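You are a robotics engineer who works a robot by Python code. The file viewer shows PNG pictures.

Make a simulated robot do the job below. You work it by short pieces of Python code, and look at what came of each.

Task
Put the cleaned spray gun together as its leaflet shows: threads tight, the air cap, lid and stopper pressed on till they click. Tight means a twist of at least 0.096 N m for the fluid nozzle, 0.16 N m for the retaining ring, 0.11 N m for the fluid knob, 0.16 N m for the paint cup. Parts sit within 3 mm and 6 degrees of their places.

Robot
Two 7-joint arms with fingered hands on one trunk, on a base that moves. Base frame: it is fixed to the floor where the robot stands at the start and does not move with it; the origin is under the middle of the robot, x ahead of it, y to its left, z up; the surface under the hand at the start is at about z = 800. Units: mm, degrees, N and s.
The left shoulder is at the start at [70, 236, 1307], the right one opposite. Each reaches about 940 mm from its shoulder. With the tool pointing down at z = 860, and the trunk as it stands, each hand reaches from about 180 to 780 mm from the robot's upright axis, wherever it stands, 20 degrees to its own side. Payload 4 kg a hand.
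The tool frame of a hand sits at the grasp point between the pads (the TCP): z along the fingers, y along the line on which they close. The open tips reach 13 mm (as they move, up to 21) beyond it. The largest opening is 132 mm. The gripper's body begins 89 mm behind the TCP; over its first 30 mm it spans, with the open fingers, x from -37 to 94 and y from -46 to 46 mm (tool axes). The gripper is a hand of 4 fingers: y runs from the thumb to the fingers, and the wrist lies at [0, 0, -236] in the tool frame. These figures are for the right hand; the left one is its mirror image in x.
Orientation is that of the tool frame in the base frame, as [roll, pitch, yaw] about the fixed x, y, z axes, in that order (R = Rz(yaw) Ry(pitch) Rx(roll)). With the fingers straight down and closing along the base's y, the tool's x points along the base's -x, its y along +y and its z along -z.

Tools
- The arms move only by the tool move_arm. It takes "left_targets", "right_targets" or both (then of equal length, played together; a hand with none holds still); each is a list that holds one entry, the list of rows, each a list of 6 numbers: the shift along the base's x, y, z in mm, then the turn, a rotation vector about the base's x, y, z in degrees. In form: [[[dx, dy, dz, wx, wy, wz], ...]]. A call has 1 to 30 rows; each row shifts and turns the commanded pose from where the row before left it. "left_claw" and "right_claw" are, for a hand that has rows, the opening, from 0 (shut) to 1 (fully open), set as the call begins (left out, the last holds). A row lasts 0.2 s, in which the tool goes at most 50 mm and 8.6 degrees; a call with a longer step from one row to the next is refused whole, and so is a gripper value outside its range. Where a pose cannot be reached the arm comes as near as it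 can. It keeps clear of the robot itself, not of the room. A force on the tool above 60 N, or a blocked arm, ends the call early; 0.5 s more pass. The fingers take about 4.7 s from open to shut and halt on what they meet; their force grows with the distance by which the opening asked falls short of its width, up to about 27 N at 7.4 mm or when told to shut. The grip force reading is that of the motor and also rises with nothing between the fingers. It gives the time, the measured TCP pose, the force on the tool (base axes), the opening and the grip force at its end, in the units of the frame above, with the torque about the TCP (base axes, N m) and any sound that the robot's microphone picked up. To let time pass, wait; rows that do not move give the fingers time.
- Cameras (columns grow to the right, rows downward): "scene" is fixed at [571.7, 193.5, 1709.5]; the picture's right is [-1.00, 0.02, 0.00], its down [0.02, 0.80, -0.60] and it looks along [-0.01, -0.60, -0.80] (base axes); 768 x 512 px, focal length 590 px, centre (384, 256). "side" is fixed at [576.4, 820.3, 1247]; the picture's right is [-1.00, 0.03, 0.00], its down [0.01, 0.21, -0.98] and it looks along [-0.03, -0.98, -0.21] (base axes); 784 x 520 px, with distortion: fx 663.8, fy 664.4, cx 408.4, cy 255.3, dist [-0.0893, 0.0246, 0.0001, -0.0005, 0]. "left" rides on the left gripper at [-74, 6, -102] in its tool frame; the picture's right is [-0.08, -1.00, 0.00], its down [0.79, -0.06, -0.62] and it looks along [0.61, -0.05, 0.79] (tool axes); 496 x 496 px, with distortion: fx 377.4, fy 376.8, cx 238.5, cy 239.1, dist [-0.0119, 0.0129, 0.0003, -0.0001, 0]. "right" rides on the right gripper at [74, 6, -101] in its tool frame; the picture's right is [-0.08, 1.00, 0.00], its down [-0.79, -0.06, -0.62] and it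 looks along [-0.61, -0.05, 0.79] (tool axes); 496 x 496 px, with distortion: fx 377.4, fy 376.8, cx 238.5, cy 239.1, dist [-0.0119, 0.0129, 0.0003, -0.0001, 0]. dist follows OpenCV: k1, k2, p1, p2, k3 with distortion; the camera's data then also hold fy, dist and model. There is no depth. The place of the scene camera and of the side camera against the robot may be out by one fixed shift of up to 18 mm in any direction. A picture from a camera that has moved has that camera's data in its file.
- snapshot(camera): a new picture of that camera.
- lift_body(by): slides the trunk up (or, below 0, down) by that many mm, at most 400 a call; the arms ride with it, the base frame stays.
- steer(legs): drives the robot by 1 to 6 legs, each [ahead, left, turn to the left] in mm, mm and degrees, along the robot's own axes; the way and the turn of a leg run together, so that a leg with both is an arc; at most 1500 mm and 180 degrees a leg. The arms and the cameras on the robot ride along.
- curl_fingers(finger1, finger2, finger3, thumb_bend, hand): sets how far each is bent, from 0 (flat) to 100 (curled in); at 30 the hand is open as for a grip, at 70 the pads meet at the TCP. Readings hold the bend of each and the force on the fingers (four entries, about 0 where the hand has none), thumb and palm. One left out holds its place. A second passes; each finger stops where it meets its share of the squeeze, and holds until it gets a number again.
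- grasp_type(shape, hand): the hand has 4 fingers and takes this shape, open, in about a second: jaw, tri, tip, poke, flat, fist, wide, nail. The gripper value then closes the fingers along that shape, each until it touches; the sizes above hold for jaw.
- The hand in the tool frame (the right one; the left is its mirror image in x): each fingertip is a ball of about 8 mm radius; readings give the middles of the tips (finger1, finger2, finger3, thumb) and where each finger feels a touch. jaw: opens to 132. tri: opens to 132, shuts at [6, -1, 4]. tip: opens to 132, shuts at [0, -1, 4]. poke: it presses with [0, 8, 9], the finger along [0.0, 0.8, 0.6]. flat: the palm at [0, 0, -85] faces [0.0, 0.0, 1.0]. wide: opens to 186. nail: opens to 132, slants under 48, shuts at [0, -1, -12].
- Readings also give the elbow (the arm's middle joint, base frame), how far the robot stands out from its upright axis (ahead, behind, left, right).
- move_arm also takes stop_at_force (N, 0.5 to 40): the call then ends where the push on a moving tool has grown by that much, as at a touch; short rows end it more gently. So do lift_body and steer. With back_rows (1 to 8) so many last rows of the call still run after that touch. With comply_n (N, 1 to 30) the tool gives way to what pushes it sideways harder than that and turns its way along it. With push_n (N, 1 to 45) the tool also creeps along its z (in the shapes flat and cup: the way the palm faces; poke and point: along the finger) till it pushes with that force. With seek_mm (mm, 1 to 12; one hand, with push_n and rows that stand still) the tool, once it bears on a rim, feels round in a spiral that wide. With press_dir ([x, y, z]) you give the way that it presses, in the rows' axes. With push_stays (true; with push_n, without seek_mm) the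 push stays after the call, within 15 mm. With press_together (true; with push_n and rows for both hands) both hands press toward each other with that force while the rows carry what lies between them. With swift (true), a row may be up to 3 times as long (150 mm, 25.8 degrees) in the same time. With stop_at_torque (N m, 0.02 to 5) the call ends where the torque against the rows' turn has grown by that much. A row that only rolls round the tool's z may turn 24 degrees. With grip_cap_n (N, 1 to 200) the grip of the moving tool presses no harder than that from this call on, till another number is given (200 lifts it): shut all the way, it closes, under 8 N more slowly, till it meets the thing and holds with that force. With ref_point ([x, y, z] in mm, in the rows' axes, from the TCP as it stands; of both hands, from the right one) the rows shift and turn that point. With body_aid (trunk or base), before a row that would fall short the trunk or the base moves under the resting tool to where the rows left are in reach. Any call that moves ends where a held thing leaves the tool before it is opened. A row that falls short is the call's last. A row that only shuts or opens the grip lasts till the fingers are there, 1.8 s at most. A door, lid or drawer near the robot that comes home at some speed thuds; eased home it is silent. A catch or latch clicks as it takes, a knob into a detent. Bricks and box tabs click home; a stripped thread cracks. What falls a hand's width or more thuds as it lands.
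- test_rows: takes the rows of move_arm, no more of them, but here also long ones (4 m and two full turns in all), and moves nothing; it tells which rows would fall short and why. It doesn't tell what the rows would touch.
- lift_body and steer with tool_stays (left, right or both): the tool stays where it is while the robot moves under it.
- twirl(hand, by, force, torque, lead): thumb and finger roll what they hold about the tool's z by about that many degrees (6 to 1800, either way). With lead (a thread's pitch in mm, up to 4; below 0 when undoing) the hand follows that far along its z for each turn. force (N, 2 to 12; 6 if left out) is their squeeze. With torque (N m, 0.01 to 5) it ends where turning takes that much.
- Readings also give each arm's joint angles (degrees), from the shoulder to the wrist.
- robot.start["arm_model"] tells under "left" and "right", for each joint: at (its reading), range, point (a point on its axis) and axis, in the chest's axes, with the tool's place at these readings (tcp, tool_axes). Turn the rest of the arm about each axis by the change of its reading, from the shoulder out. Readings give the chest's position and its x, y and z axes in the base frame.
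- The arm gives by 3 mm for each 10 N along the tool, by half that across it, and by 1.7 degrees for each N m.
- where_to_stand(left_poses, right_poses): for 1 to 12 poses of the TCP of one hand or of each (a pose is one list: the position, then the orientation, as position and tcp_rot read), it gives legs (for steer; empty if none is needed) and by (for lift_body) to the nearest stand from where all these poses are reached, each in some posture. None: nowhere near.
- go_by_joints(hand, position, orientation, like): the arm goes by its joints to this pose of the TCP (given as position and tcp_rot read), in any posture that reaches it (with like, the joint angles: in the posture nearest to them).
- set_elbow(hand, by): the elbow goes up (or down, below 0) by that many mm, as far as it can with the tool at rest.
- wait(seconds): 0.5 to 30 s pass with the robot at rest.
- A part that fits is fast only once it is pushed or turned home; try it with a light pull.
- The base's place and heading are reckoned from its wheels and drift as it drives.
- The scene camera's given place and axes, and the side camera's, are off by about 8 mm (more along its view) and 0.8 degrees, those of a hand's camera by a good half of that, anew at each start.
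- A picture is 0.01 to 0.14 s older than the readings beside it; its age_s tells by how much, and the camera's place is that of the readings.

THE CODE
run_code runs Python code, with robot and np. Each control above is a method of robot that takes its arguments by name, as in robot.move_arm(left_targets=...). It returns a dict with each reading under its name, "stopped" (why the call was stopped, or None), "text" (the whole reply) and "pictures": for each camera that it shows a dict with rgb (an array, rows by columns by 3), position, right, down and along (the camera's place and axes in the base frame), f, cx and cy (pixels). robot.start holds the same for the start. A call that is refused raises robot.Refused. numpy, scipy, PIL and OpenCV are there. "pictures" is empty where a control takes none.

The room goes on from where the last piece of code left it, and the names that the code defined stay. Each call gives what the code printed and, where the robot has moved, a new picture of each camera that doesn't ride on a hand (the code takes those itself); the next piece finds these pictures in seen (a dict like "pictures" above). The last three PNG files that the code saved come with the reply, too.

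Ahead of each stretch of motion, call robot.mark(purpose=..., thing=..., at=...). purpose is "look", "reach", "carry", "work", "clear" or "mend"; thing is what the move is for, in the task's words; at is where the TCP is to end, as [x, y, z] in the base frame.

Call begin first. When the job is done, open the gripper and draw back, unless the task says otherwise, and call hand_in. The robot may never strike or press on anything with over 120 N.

Request:
begin()

```text
The code runs in /workdir/runs/start0.
t: 0.0
left_position: [485.9, -9.5, 1192.6]
left_tcp_rot: [180.0, 0.0, -179.9]
left_contact_force: [0.5, -0.4, 0.1]
left_ft_torque: [-0.01, 0.03, 0.02]
left_gripper_width: 131.9
left_finger_force: 0.1
left_shape: jaw
left_bend: [30.0, 30.0, 30.0, 30.0]
left_finger forces: [0.0, 0.0, 0.0, 0.0, 0.0, 0.1]
left_fingertips: [[-23.7, 74.3, 5.2], [-0.3, 73.9, 5.0], [23.4, 74.4, 5.5], [0.0, -76.5, 3.8]]
left_joint angles: [134.9, 6.7, -113.5, 95.8, -67.8, 42.5, -91.8]
left_elbow: [324.0, 247.5, 1544.6]
right_position: [427.9, -535.3, 1217.4]
right_tcp_rot: [179.9, 0.0, -179.9]
right_contact_force: [-0.1, 0.3, -0.1]
right_ft_torque: [0.01, 0.0, -0.01]
right_gripper_width: 131.8
right_finger_force: 0.0
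right_shape: jaw
right_bend: [30.0, 30.0, 30.0, 30.0]
right_finger forces: [0.1, 0.0, 0.0, 0.0, 0.1, 0.0]
right_fingertips: [[23.3, 74.1, 5.1], [-0.1, 74.0, 5.0], [-23.2, 74.0, 4.8], [-0.9, -75.0, 3.9]]
right_joint angles: [-6.2, 139.5, -5.6, 97.9, -66.7, 46.4, 18.4]
right_elbow: [127.8, -465.8, 1564.7]
trunk travel left (down, up): [-786.0, 154.0]
robot x, y, heading: [1.1, -0.1, -0.2]
stands out: [586.0, 288.0, 311.0, 623.0]
chest position: [3.0, -1.3, 1307.2]
chest axes: [[1.0, 0.0, -0.003], [0.0, 1.0, 0.0017], [0.003, -0.0017, 1.0]]
at 0 s; pictures: scene, side
```

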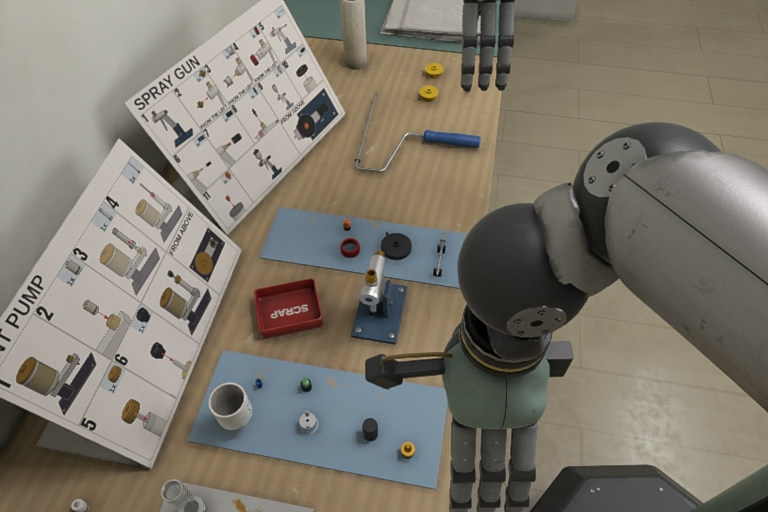

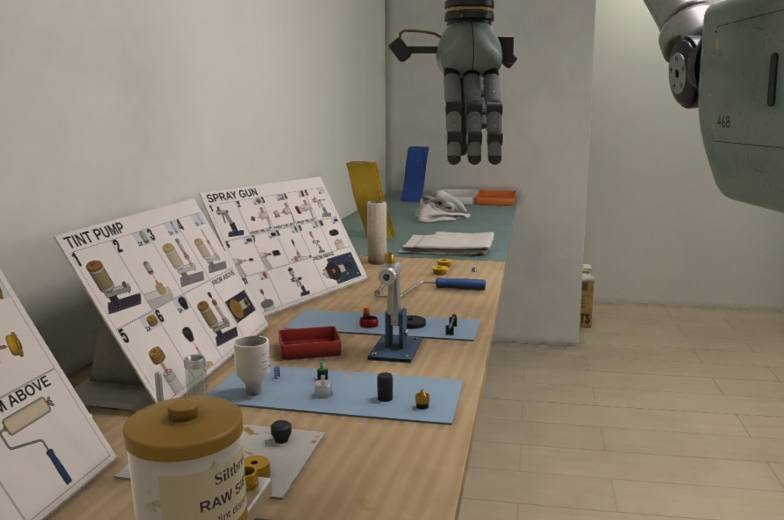

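```python
from PIL import Image
import cv2, os
print(os.getcwd())
print(robot.start.keys())
print(robot.start['arm_model'])
def snap(c):
    r=robot.snapshot(camera=c)
    return r['pictures'][c]
P={c:snap(c) for c in ['scene','side','left','right']}
for c,p in P.items():
    print(c,{k:v for k,v in p.items() if k!='rgb'})
def crop(p,box,s,name):
    im=Image.fromarray(p['rgb'] if isinstance(p,dict) else p).crop(box)
    im=im.resize((int(im.width*s),int(im.height*s)),Image.LANCZOS); im.save(name)
crop(P['scene'],(110,0,360,240),5,'a.png')
crop(P['left'],(0,0,496,496),2,'b.png')
crop(P['right'],(0,0,496,496),2,'c.png')
```

```text
/workdir/runs/start0
dict_keys(['stopped', 'text', 't', 'left_position', 'left_tcp_rot', 'left_contact_force', 'left_ft_torque', 'left_gripper_width', 'left_finger_force', 'left_shape', 'left_bend', 'left_finger forces', 'left_fingertips', 'left_joint angles', 'left_elbow', 'right_position', 'right_tcp_rot', 'right_contact_force', 'right_ft_torque', 'right_gripper_width', 'right_finger_force', 'right_shape', 'right_bend', 'right_finger forces', 'right_fingertips', 'right_joint angles', 'right_elbow', 'trunk travel left (down, up)', 'robot x, y, heading', 'stands out', 'chest position', 'chest axes', 'pictures', 'arm_model'])
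{'left': {'at': [134.94, 6.72, -113.55, 95.83, -67.82, 42.49, -91.82], 'range': [[-66.0, 170.0], [-23.0, 147.0], [-147.0, 147.0], [2.0, 144.0], [-84.0, 84.0], [-115.0, 115.0], [-172.0, 172.0]], 'point': [[66.1, 164.5, 0.2], [66.1, 237.7, 0.1], [139.2, 250.1, 73.4], [320.8, 250.2, 238.0], [423.9, -6.2, 182.3], [477.2, -4.7, 124.7], [477.4, -4.8, 69.7]], 'axis': [[0.0, -1.0, 0.0017], [-0.7085, 0.0012, 0.7057], [-0.7009, -0.1182, -0.7034], [0.6165, 0.3956, -0.6808], [-0.7337, -0.025, -0.679], [-0.0318, 0.9995, -0.0025], [-0.0049, 0.0023, 1.0]], 'slides': [False, False, False, False, False, False, False], 'tcp': [478.3, -5.2, -111.7], 'tool_axes': [[-1.0, -0.0001, -0.0049], [-0.0001, 1.0, -0.0023], [0.0049, -0.0023, -1.0]]}, 'right': {'at': [-6.16, 139.46, -5.56, 97.86, -66.65, 46.41, 18.36], 'range': [[-66.0, 170.0], [-23.0, 147.0], [-147.0, 147.0], [2.0, 144.0], [-84.0, 84.0], [-115.0, 115.0], [-172.0, 172.0]], 'point': [[66.1, -160.0, 0.7], [66.1, -233.3, 0.9], [74.4, -300.9, 79.7], [124.5, -460.9, 258.6], [401.1, -477.1, 206.2], [419.3, -531.2, 152.3], [419.5, -531.3, 97.3]], 'axis': [[0.0, -1.0, 0.0017], [-0.9945, 0.0002, 0.1044], [0.0793, -0.6487, 0.7569], [0.1639, 0.7574, 0.632], [0.213, -0.6527, 0.727], [0.9493, 0.3144, 0.0041], [0.0052, -0.0024, -1.0]], 'slides': [False, False, False, False, False, False, False], 'tcp': [420.5, -531.7, -84.0], 'tool_axes': [[-1.0, 0.0006, -0.0052], [0.0007, 1.0, -0.0024], [0.0052, -0.0024, -1.0]]}}
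scene {'position': array([ 571.7,  193.5, 1709.5]), 'right': array([-0.9998,  0.0211,  0.    ]), 'down': array([ 0.0168,  0.7977, -0.6029]), 'along': array([-0.0127, -0.6027, -0.7978]), 'f': 589.7, 'cx': 384.0, 'cy': 256.0, 'age_s': 0.059}
side {'position': array([ 576.4,  820.3, 1247. ]), 'right': array([-0.9997,  0.026 ,  0.    ]), 'down': array([ 0.0053,  0.2053, -0.9787]), 'along': array([-0.0255, -0.9783, -0.2054]), 'f': 663.8, 'cx': 408.4, 'cy': 255.3, 'fy': 664.4, 'dist': array([-0.0893,  0.0246,  0.0001, -0.0005,  0.    ]), 'model': 'radial', 'age_s': 0.1}
left {'position': array([ 559.2,   -3. , 1294.9]), 'right': array([ 0.0775, -0.997 , -0.0013]), 'down': array([-0.7846, -0.0618,  0.6169]), 'along': array([-0.6151, -0.0468, -0.787 ]), 'f': 377.4, 'cx': 238.5, 'cy': 239.1, 'fy': 376.8, 'dist': array([-0.0119,  0.0129,  0.0003, -0.0001,  0.    ]), 'model': 'radial', 'age_s': 0.014}
right {'position': array([ 352.9, -531.3, 1319.8]), 'right': array([7.72e-02, 9.97e-01, 7.00e-04]), 'down': array([ 0.7859, -0.0613,  0.6153]), 'along': array([ 0.6135, -0.047 , -0.7883]), 'f': 377.4, 'cx': 238.5, 'cy': 239.1, 'fy': 376.8, 'dist': array([-0.0119,  0.0129,  0.0003, -0.0001,  0.    ]), 'model': 'radial', 'age_s': 0.04}
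at 0 s; pictures: a.png, b.png, c.png
```

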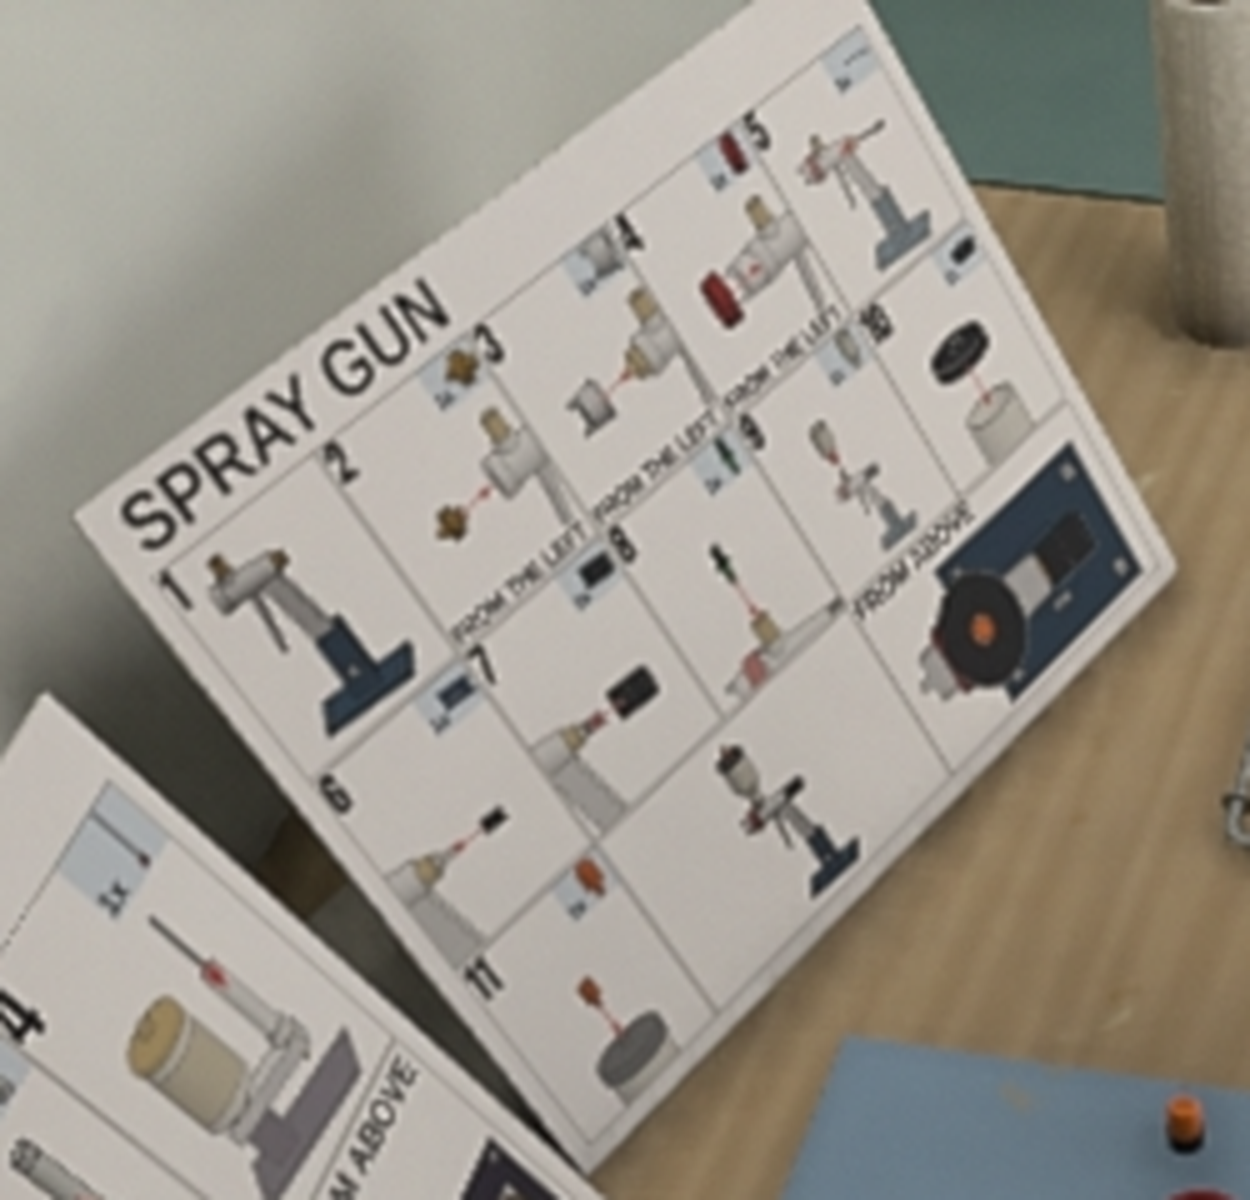

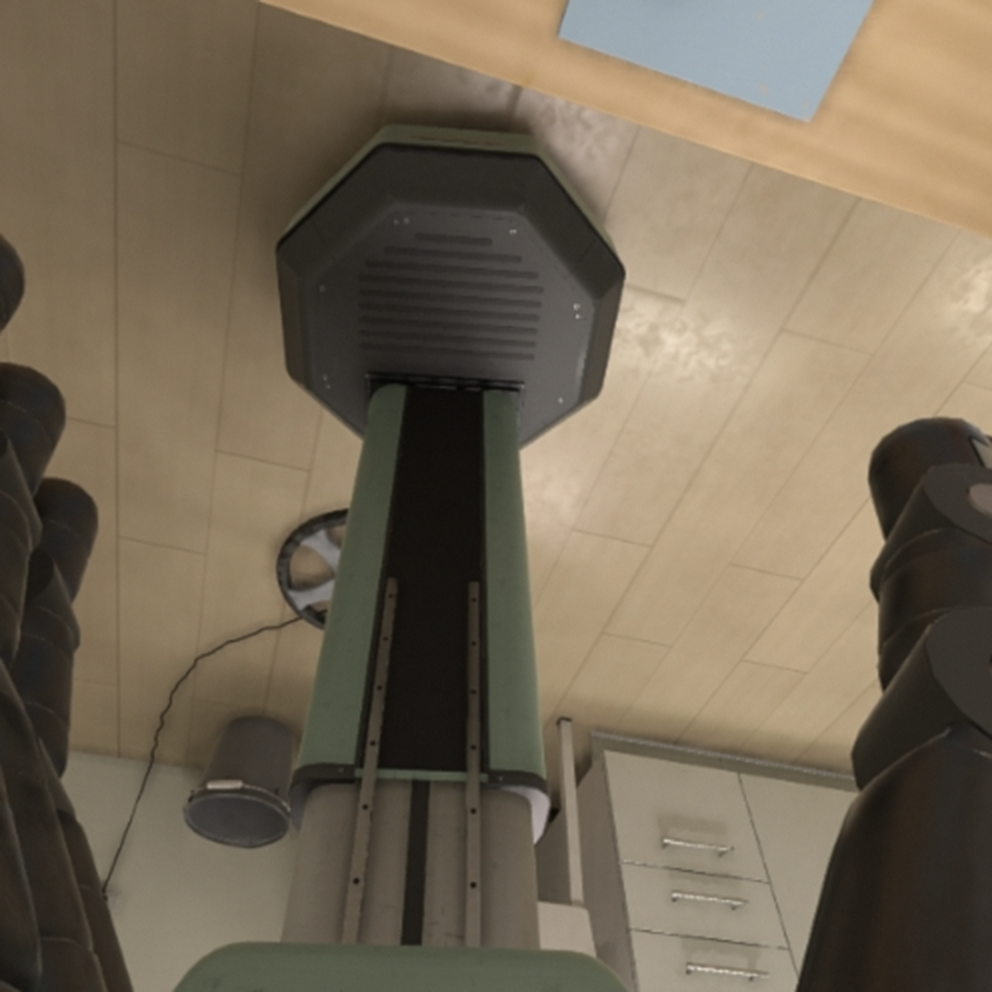

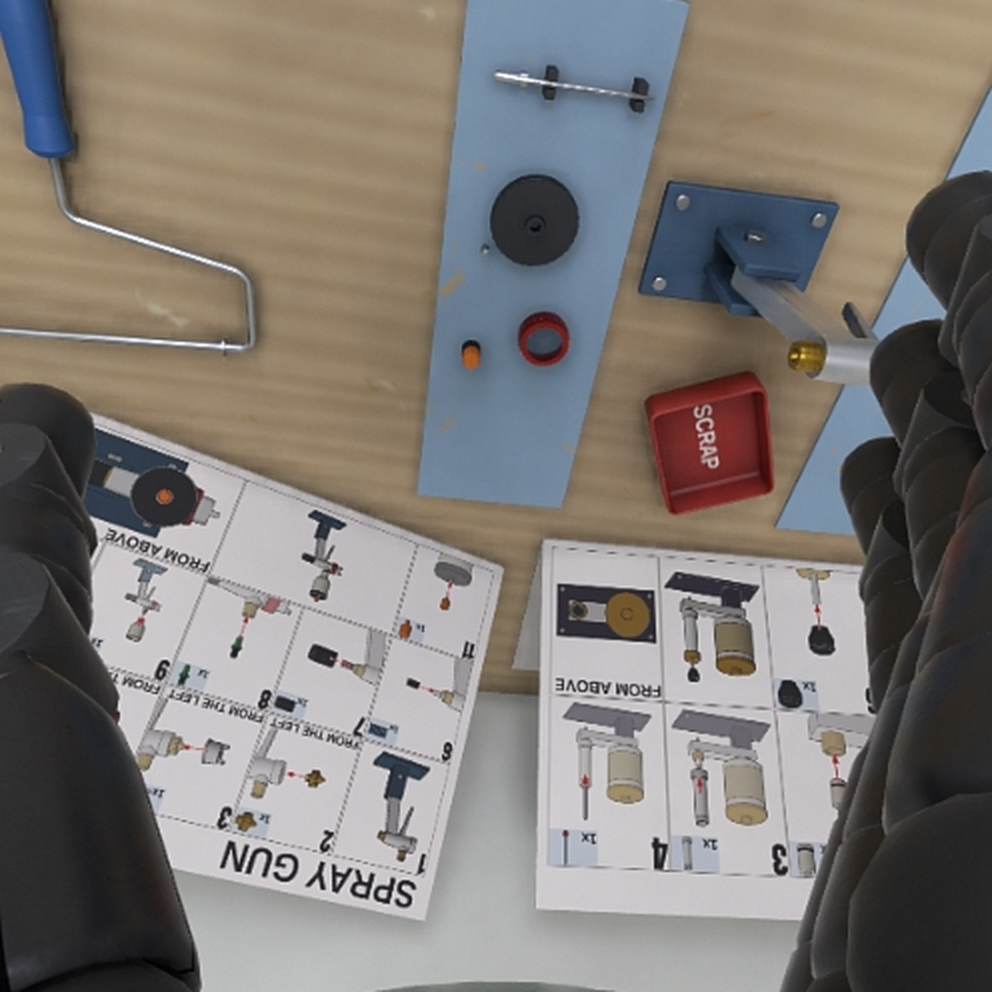

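```python
def avg(c,n=6):
    ps=[snap(c) for i in range(n)]
    p=dict(ps[-1]); p['rgb']=np.clip(np.mean([q['rgb'].astype(float) for q in ps],0)+0.5,0,255).astype(np.uint8)
    return p
a=snap('scene');b=snap('scene');print(np.abs(a['rgb'].astype(int)-b['rgb']).mean())
S0={c:avg(c) for c in ['scene','side','left','right']}
crop(S0['scene'],(190,195,470,490),4,'a.png')
crop(S0['side'],(210,235,500,435),5,'b.png')
im=Image.fromarray(S0['right']['rgb']).crop((30,190,270,470)).rotate(180).resize((1200,1400),Image.LANCZOS); im.save('c.png')
```

```text
0.8049689398871528
at 0 s; pictures: a.png, b.png, c.png
```

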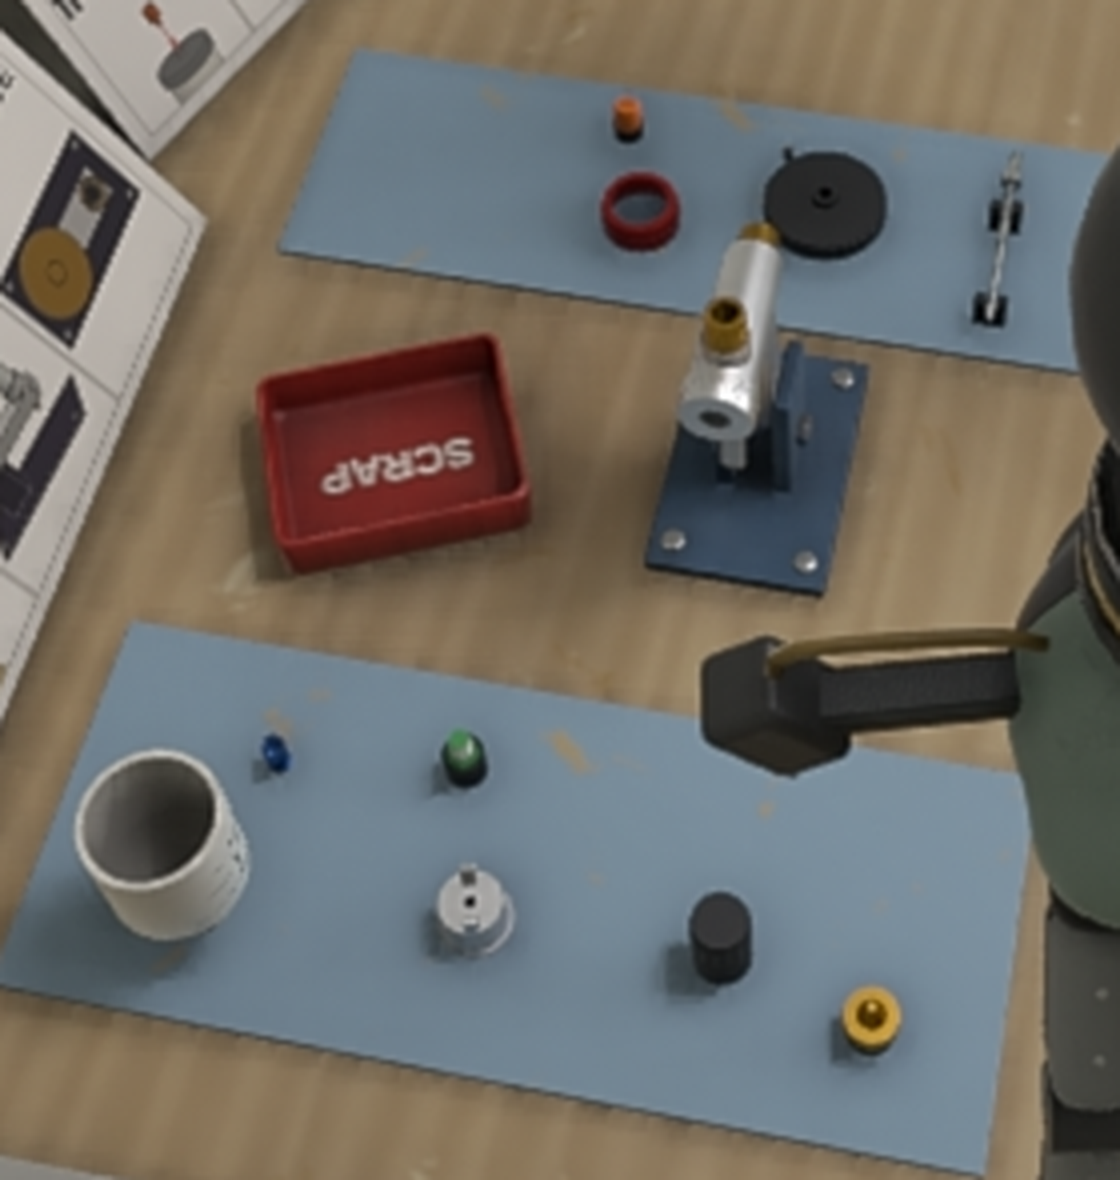

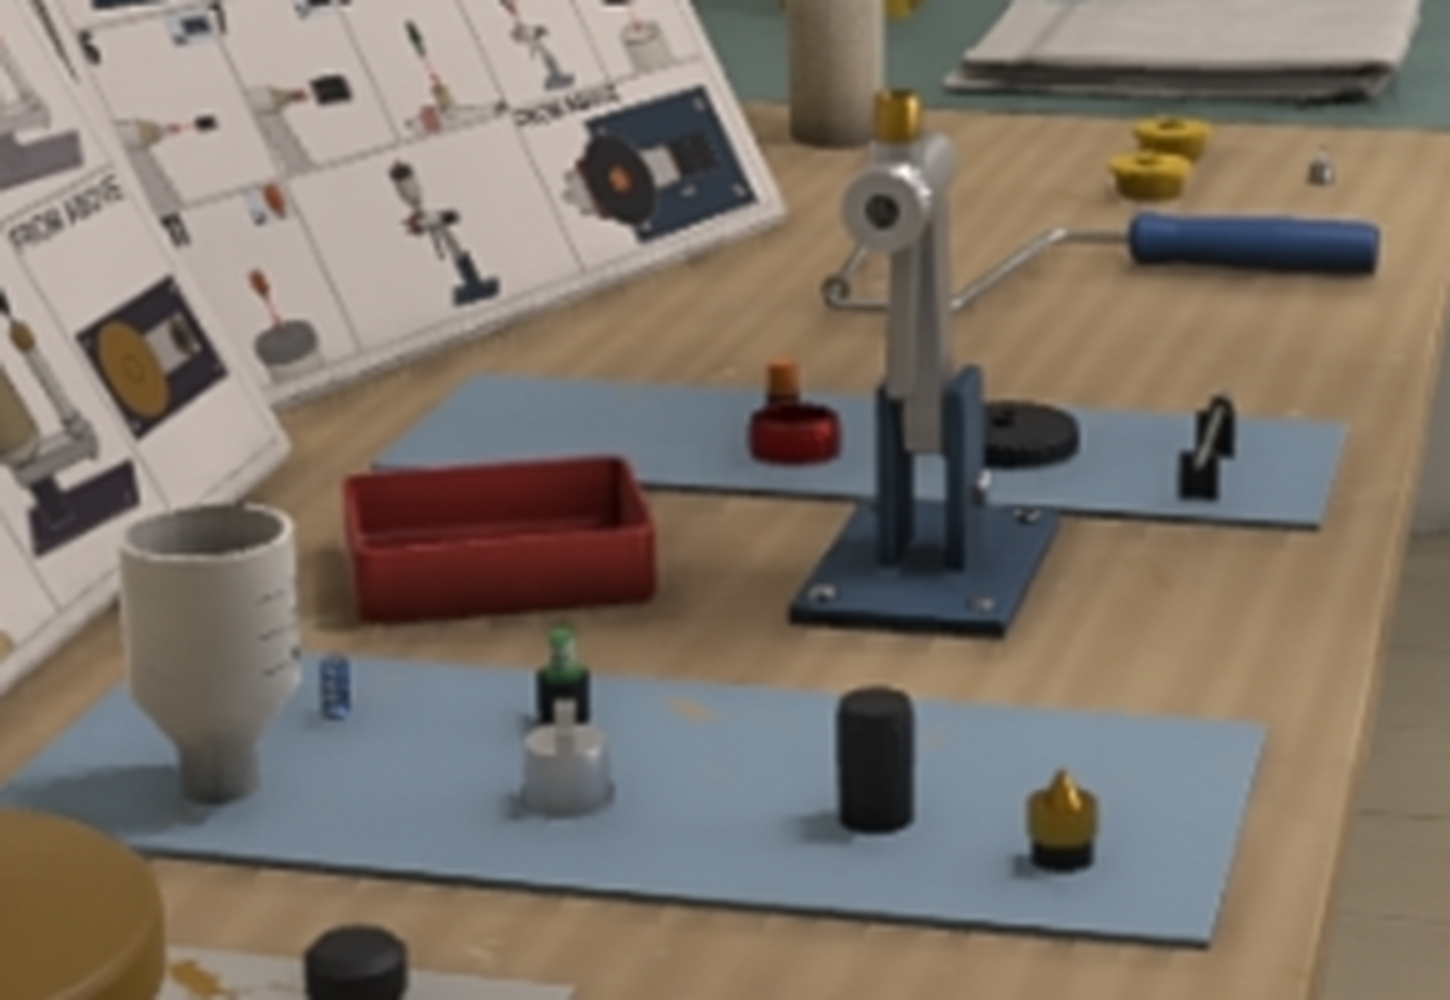

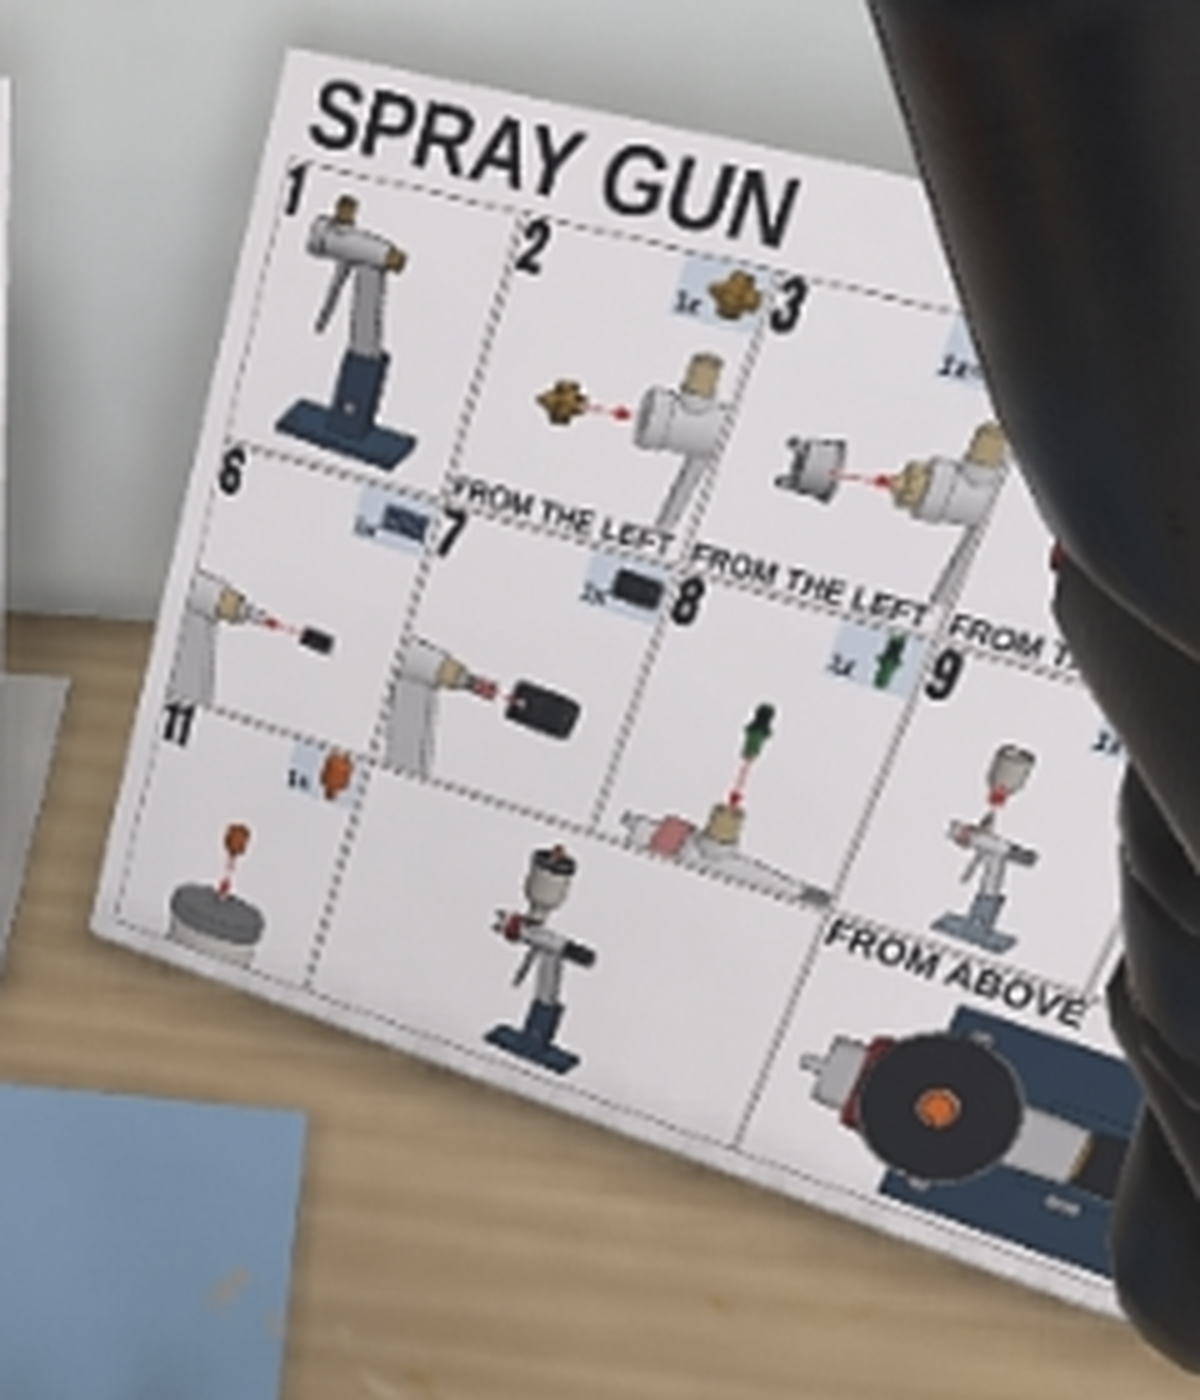

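```python
from PIL import ImageDraw
from scipy.spatial.transform import Rotation as Rot
from scipy.optimize import least_squares
np.set_printoptions(precision=2,suppress=True,linewidth=160)
def camR(p):
    M=np.array([p['right'],p['down'],p['along']],float)
    U,_,Vt=np.linalg.svd(M); return U@Vt
def camK(p): return np.array([[p['f'],0,p['cx']],[0,p.get('fy',p['f']),p['cy']],[0,0,1.]])
def camD(p): return np.array(p.get('dist',np.zeros(5)),float)
def proj(p,X):
    X=np.atleast_2d(np.array(X,float)); Xc=(X-p['position'])@camR(p).T
    x=Xc[:,0]/Xc[:,2]; y=Xc[:,1]/Xc[:,2]; k1,k2,p1,p2,k3=camD(p); r2=x*x+y*y
    g=1+k1*r2+k2*r2**2+k3*r2**3
    xd=x*g+2*p1*x*y+p2*(r2+2*x*x); yd=y*g+p1*(r2+2*y*y)+2*p2*x*y
    K=camK(p); return np.stack([K[0,0]*xd+K[0,2],K[1,1]*yd+K[1,2]],1)
def ray(p,uv):
    n=cv2.undistortPoints(np.array([[uv]],float),camK(p),camD(p))[0,0]
    d=camR(p).T@np.array([n[0],n[1],1]); return np.array(p['position'],float),d/np.linalg.norm(d)
def onz(p,uv,z):
    o,d=ray(p,uv); return o+d*(z-o[2])/d[2]
def tri(obs):
    A=np.zeros((3,3));b=np.zeros(3)
    for p,uv in obs:
        o,d=ray(p,uv);M=np.eye(3)-np.outer(d,d);A+=M;b+=M@o
    X=np.linalg.solve(A,b)
    return X,[np.round(proj(p,X)[0]-uv,1).tolist() for p,uv in obs]
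def zoom(p,box,s,name=None,step=10,pts=None,lines=None,gamma=1.0):
    # pixel centres at integer coordinates
    rgb=p['rgb'] if isinstance(p,dict) else p
    if gamma!=1: rgb=(255*(rgb/255.)**gamma).astype(np.uint8)
    box=[int(v) for v in box]
    im=Image.fromarray(rgb).crop(box); im=im.resize((int(im.width*s),int(im.height*s)),Image.BICUBIC)
    d=ImageDraw.Draw(im,'RGBA')
    T=lambda u,v:((u-box[0]+.5)*s,(v-box[1]+.5)*s)
    if step:
        us=range(-(-box[0]//step)*step,box[2],step); vs=range(-(-box[1]//step)*step,box[3],step)
        for u in us:
            x=T(u,0)[0]; d.line([x,0,x,8],fill=(255,255,0,255)); d.text((x+2,8),str(u),fill=(255,255,0,255))
        for v in vs:
            y=T(0,v)[1]; d.line([0,y,8,y],fill=(255,255,0,255)); d.text((10,y-5),str(v),fill=(255,255,0,255))
        for u in us:
            for v in vs:
                x,y=T(u,v); d.line([x-3,y,x+3,y],fill=(255,0,255,160)); d.line([x,y-3,x,y+3],fill=(255,0,255,160))
    if pts is not None:
        for u,v in pts:
            x,y=T(u,v); d.ellipse([x-2,y-2,x+2,y+2],fill=(0,255,0,255))
    if lines is not None:
        for L in lines:
            d.line([T(u,v) for u,v in L],fill=(0,255,0,200),width=1)
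    if name: im.save(name)
    return im
zoom(S0['scene'],(330,210,460,350),9,'a.png')
zoom(S0['side'],(350,245,490,370),9,'b.png')
zoom(S0['right'],(220,20,450,200),6,'c.png')
```

```text
at 0 s; pictures: a.png, b.png, c.png
```

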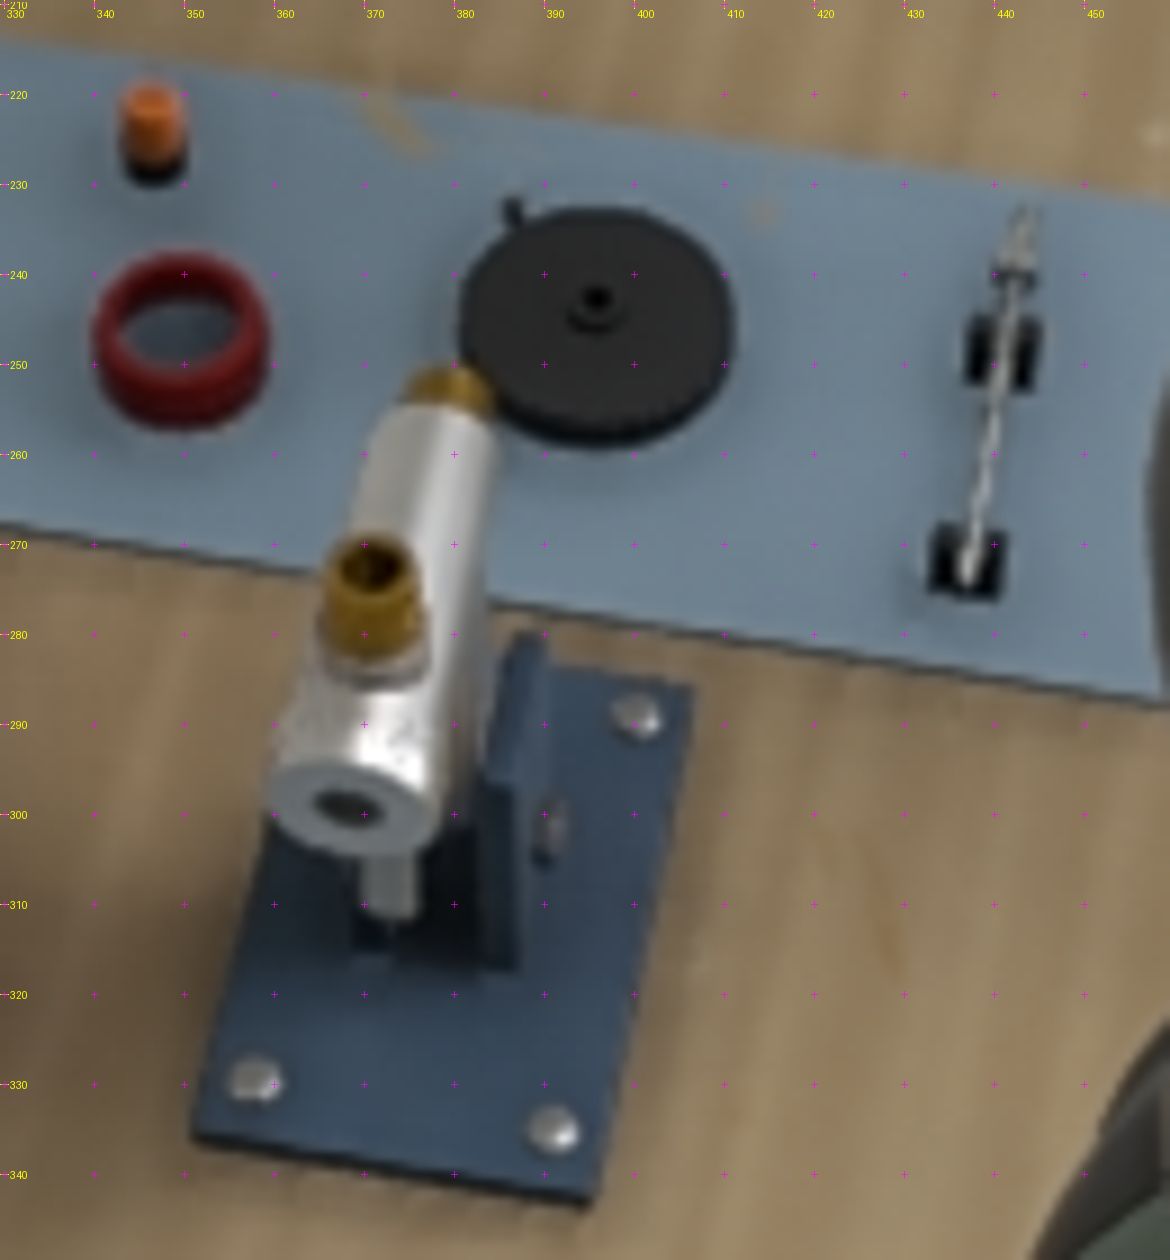

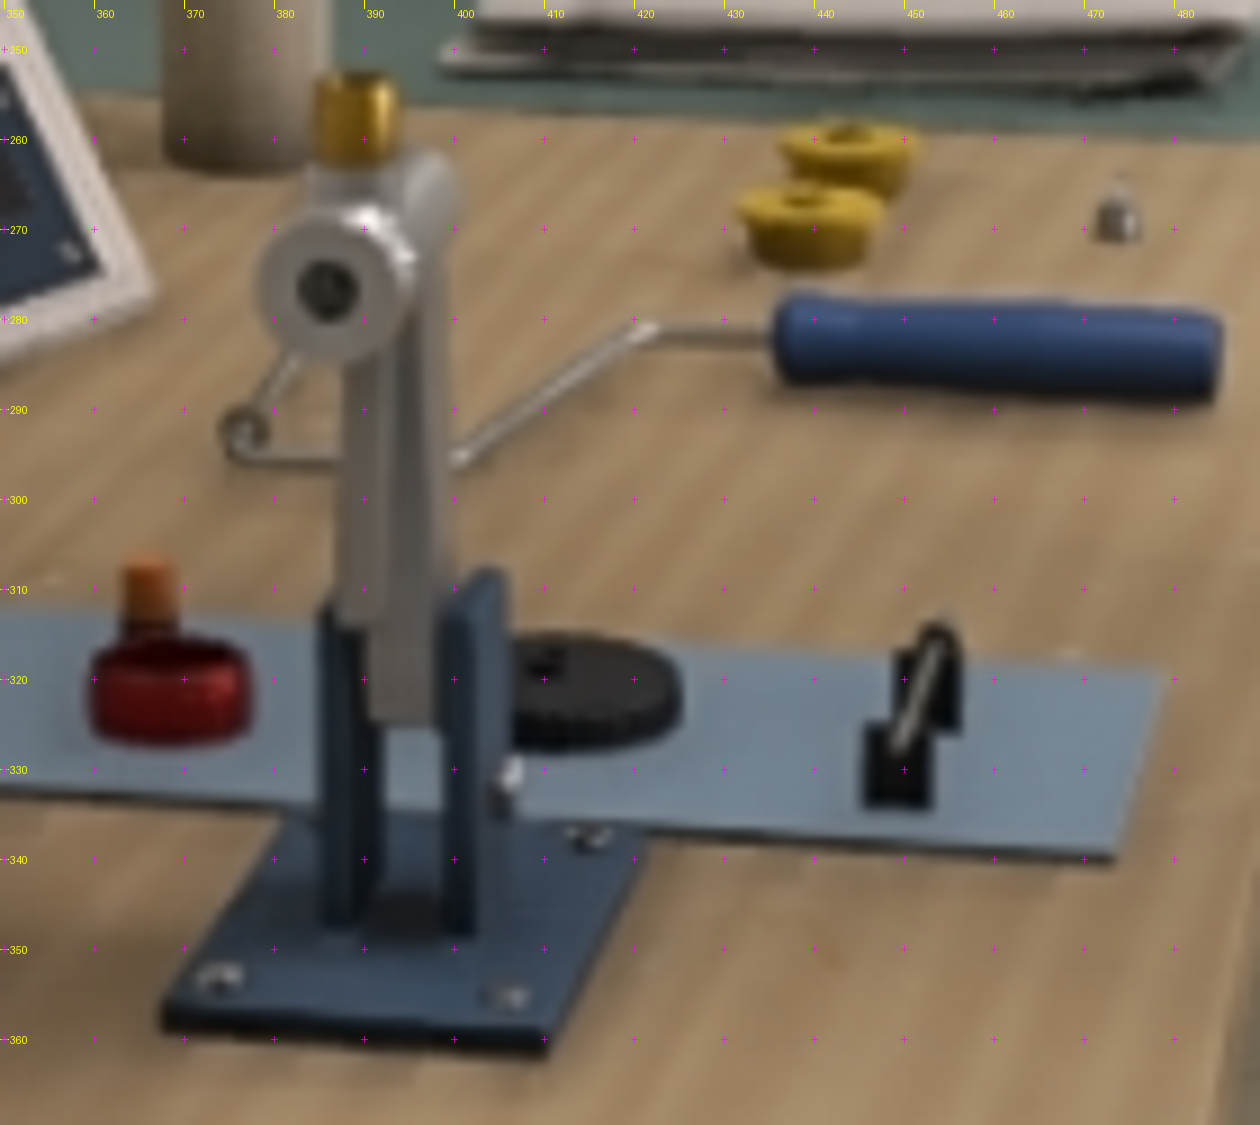

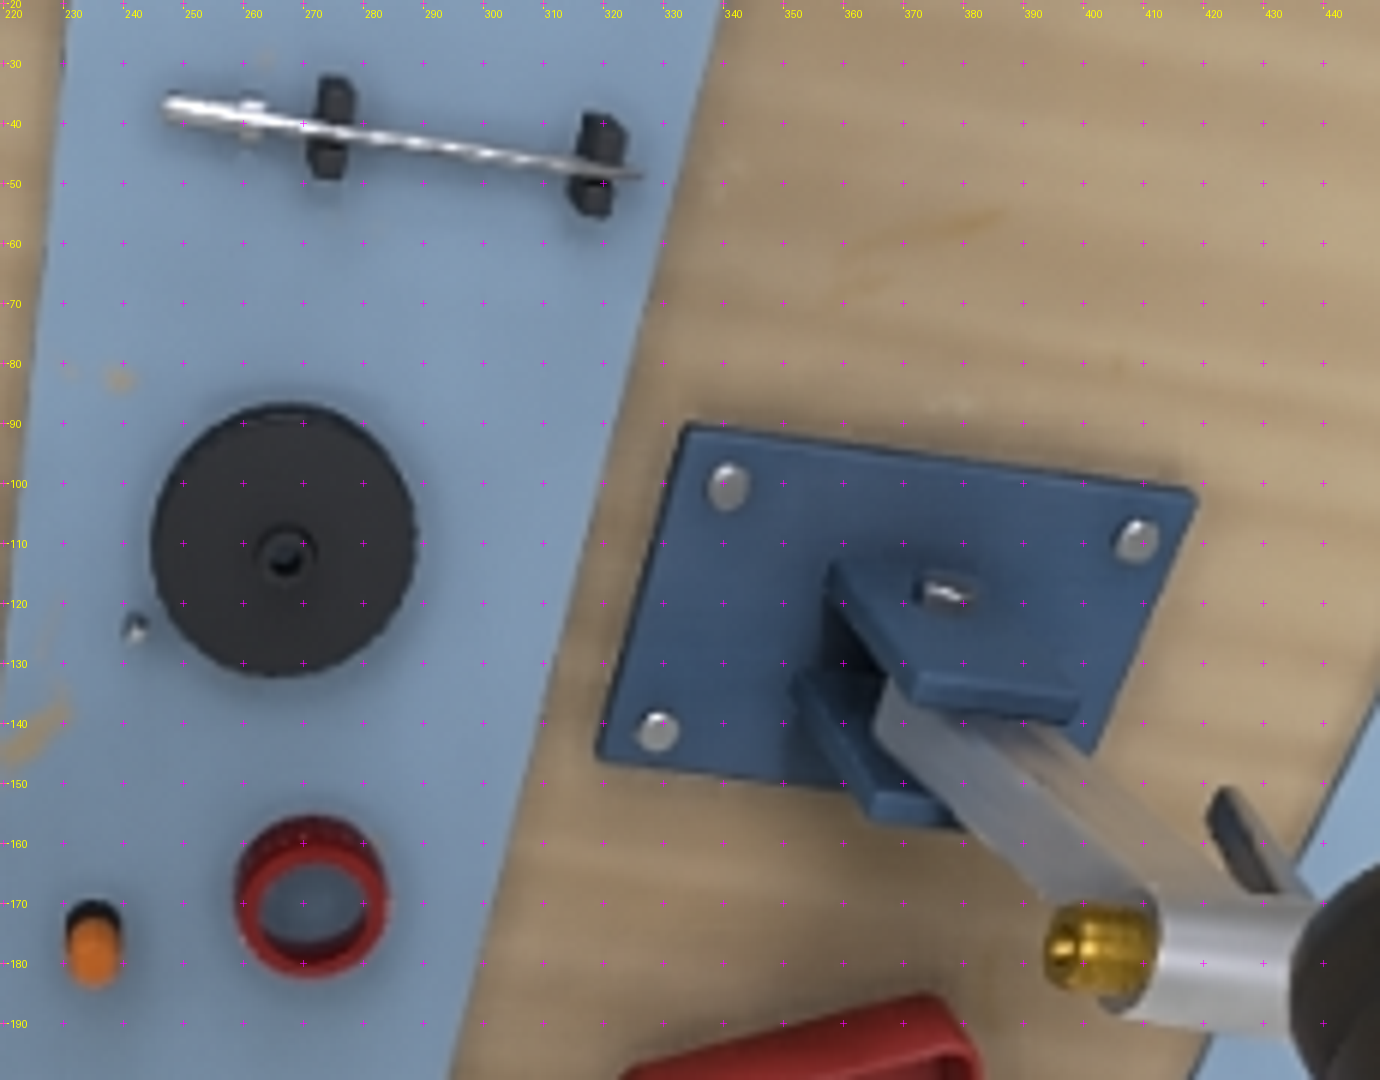

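```python
sc,sd,rc=S0['scene'],S0['side'],S0['right']
F={
'pl_FR':{'scene':(395.3,342.3),'side':(410.3,359.2),'right':(419,101.8)},
'pl_FL':{'scene':(351,335.3),'side':(367.3,356.3)},
'pl_BR':{'scene':(406.7,285.7),'side':(421.5,336.5),'right':(333.8,90.8)},
'bolt_FR':{'scene':(391,334.7),'side':(406,354.8),'right':(408.8,109.5)},
'bolt_BR':{'scene':(400.2,289),'side':(414.8,337),'right':(340.7,100.5)},
'bolt_FL':{'scene':(357.8,329.4),'side':(374,352.8)},
'ring':{'scene':(349.5,245),'side':(368.5,317.5),'right':(271.7,171.3)},
'stop':{'scene':(346.3,221.5),'side':(366,307.7),'right':(235,180)},
'lid':{'scene':(395.8,242.7),'side':(410,317),'right':(267.3,112.3)},
'ntip':{'scene':(436.8,274.8),'side':(449.3,328.3),'right':(326.5,48.6)},
'nend':{'scene':(443.5,233.5),'right':(246.8,37.3)},
'front':{'scene':(368.4,299.3),'side':(386,276.8)},
'inlet':{'scene':(370.6,272.6),'side':(389.1,253.2)},
'rear':{'scene':(379.5,253),'right':(397.5,177.8)},
}
for k,o in F.items():
    print(k,*tri([(S0[c],uv) for c,uv in o.items()]))
zoom(S0['scene'],(190,340,450,490),5,'a.png')
zoom(S0['side'],(210,325,470,430),5.5,'b.png')
zoom(S0['right'],(0,0,496,496),2.5,'c.png',step=20)
```

```text
pl_FR [ 540.15 -301.97  815.42] [[1.0, -2.9], [2.0, 3.1], [1.6, 4.6]]
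pl_FL [ 619.08 -305.61  826.22] [[-1.0, 0.0], [0.9, 0.0]]
pl_BR [ 515.42 -416.89  818.97] [[1.0, -2.9], [1.6, 2.8], [1.9, 4.2]]
bolt_FR [ 547.64 -314.97  819.08] [[0.7, -2.9], [1.9, 3.1], [1.7, 4.2]]
bolt_BR [ 528.17 -407.72  821.35] [[0.8, -2.7], [1.9, 2.7], [1.6, 4.4]]
bolt_FL [ 607.36 -315.13  829.26] [[-0.9, 0.0], [0.9, 0.0]]
ring [ 620.61 -501.57  832.08] [[1.0, -2.0], [2.1, 2.8], [1.2, 4.8]]
stop [ 627.57 -555.48  837.5 ] [[0.8, -1.9], [2.0, 2.7], [1.3, 4.7]]
lid [ 533.46 -505.32  832.26] [[0.6, -2.1], [2.4, 2.4], [1.3, 5.2]]
ntip [ 460.43 -431.84  831.01] [[0.8, -3.0], [1.1, 2.5], [2.3, 3.5]]
nend [ 439.87 -528.2   822.63] [[0.6, 0.2], [-0.3, 1.1]]
front [ 585.31 -279.    979.04] [[-0.4, 0.0], [0.4, 0.0]]
inlet [ 580.56 -301.19 1015.44] [[0.0, -0.0], [-0.0, -0.0]]
rear [ 564.78 -376.77  960.68] [[1.3, 0.8], [-1.1, 2.1]]
at 0 s; pictures: a.png, b.png, c.png
```

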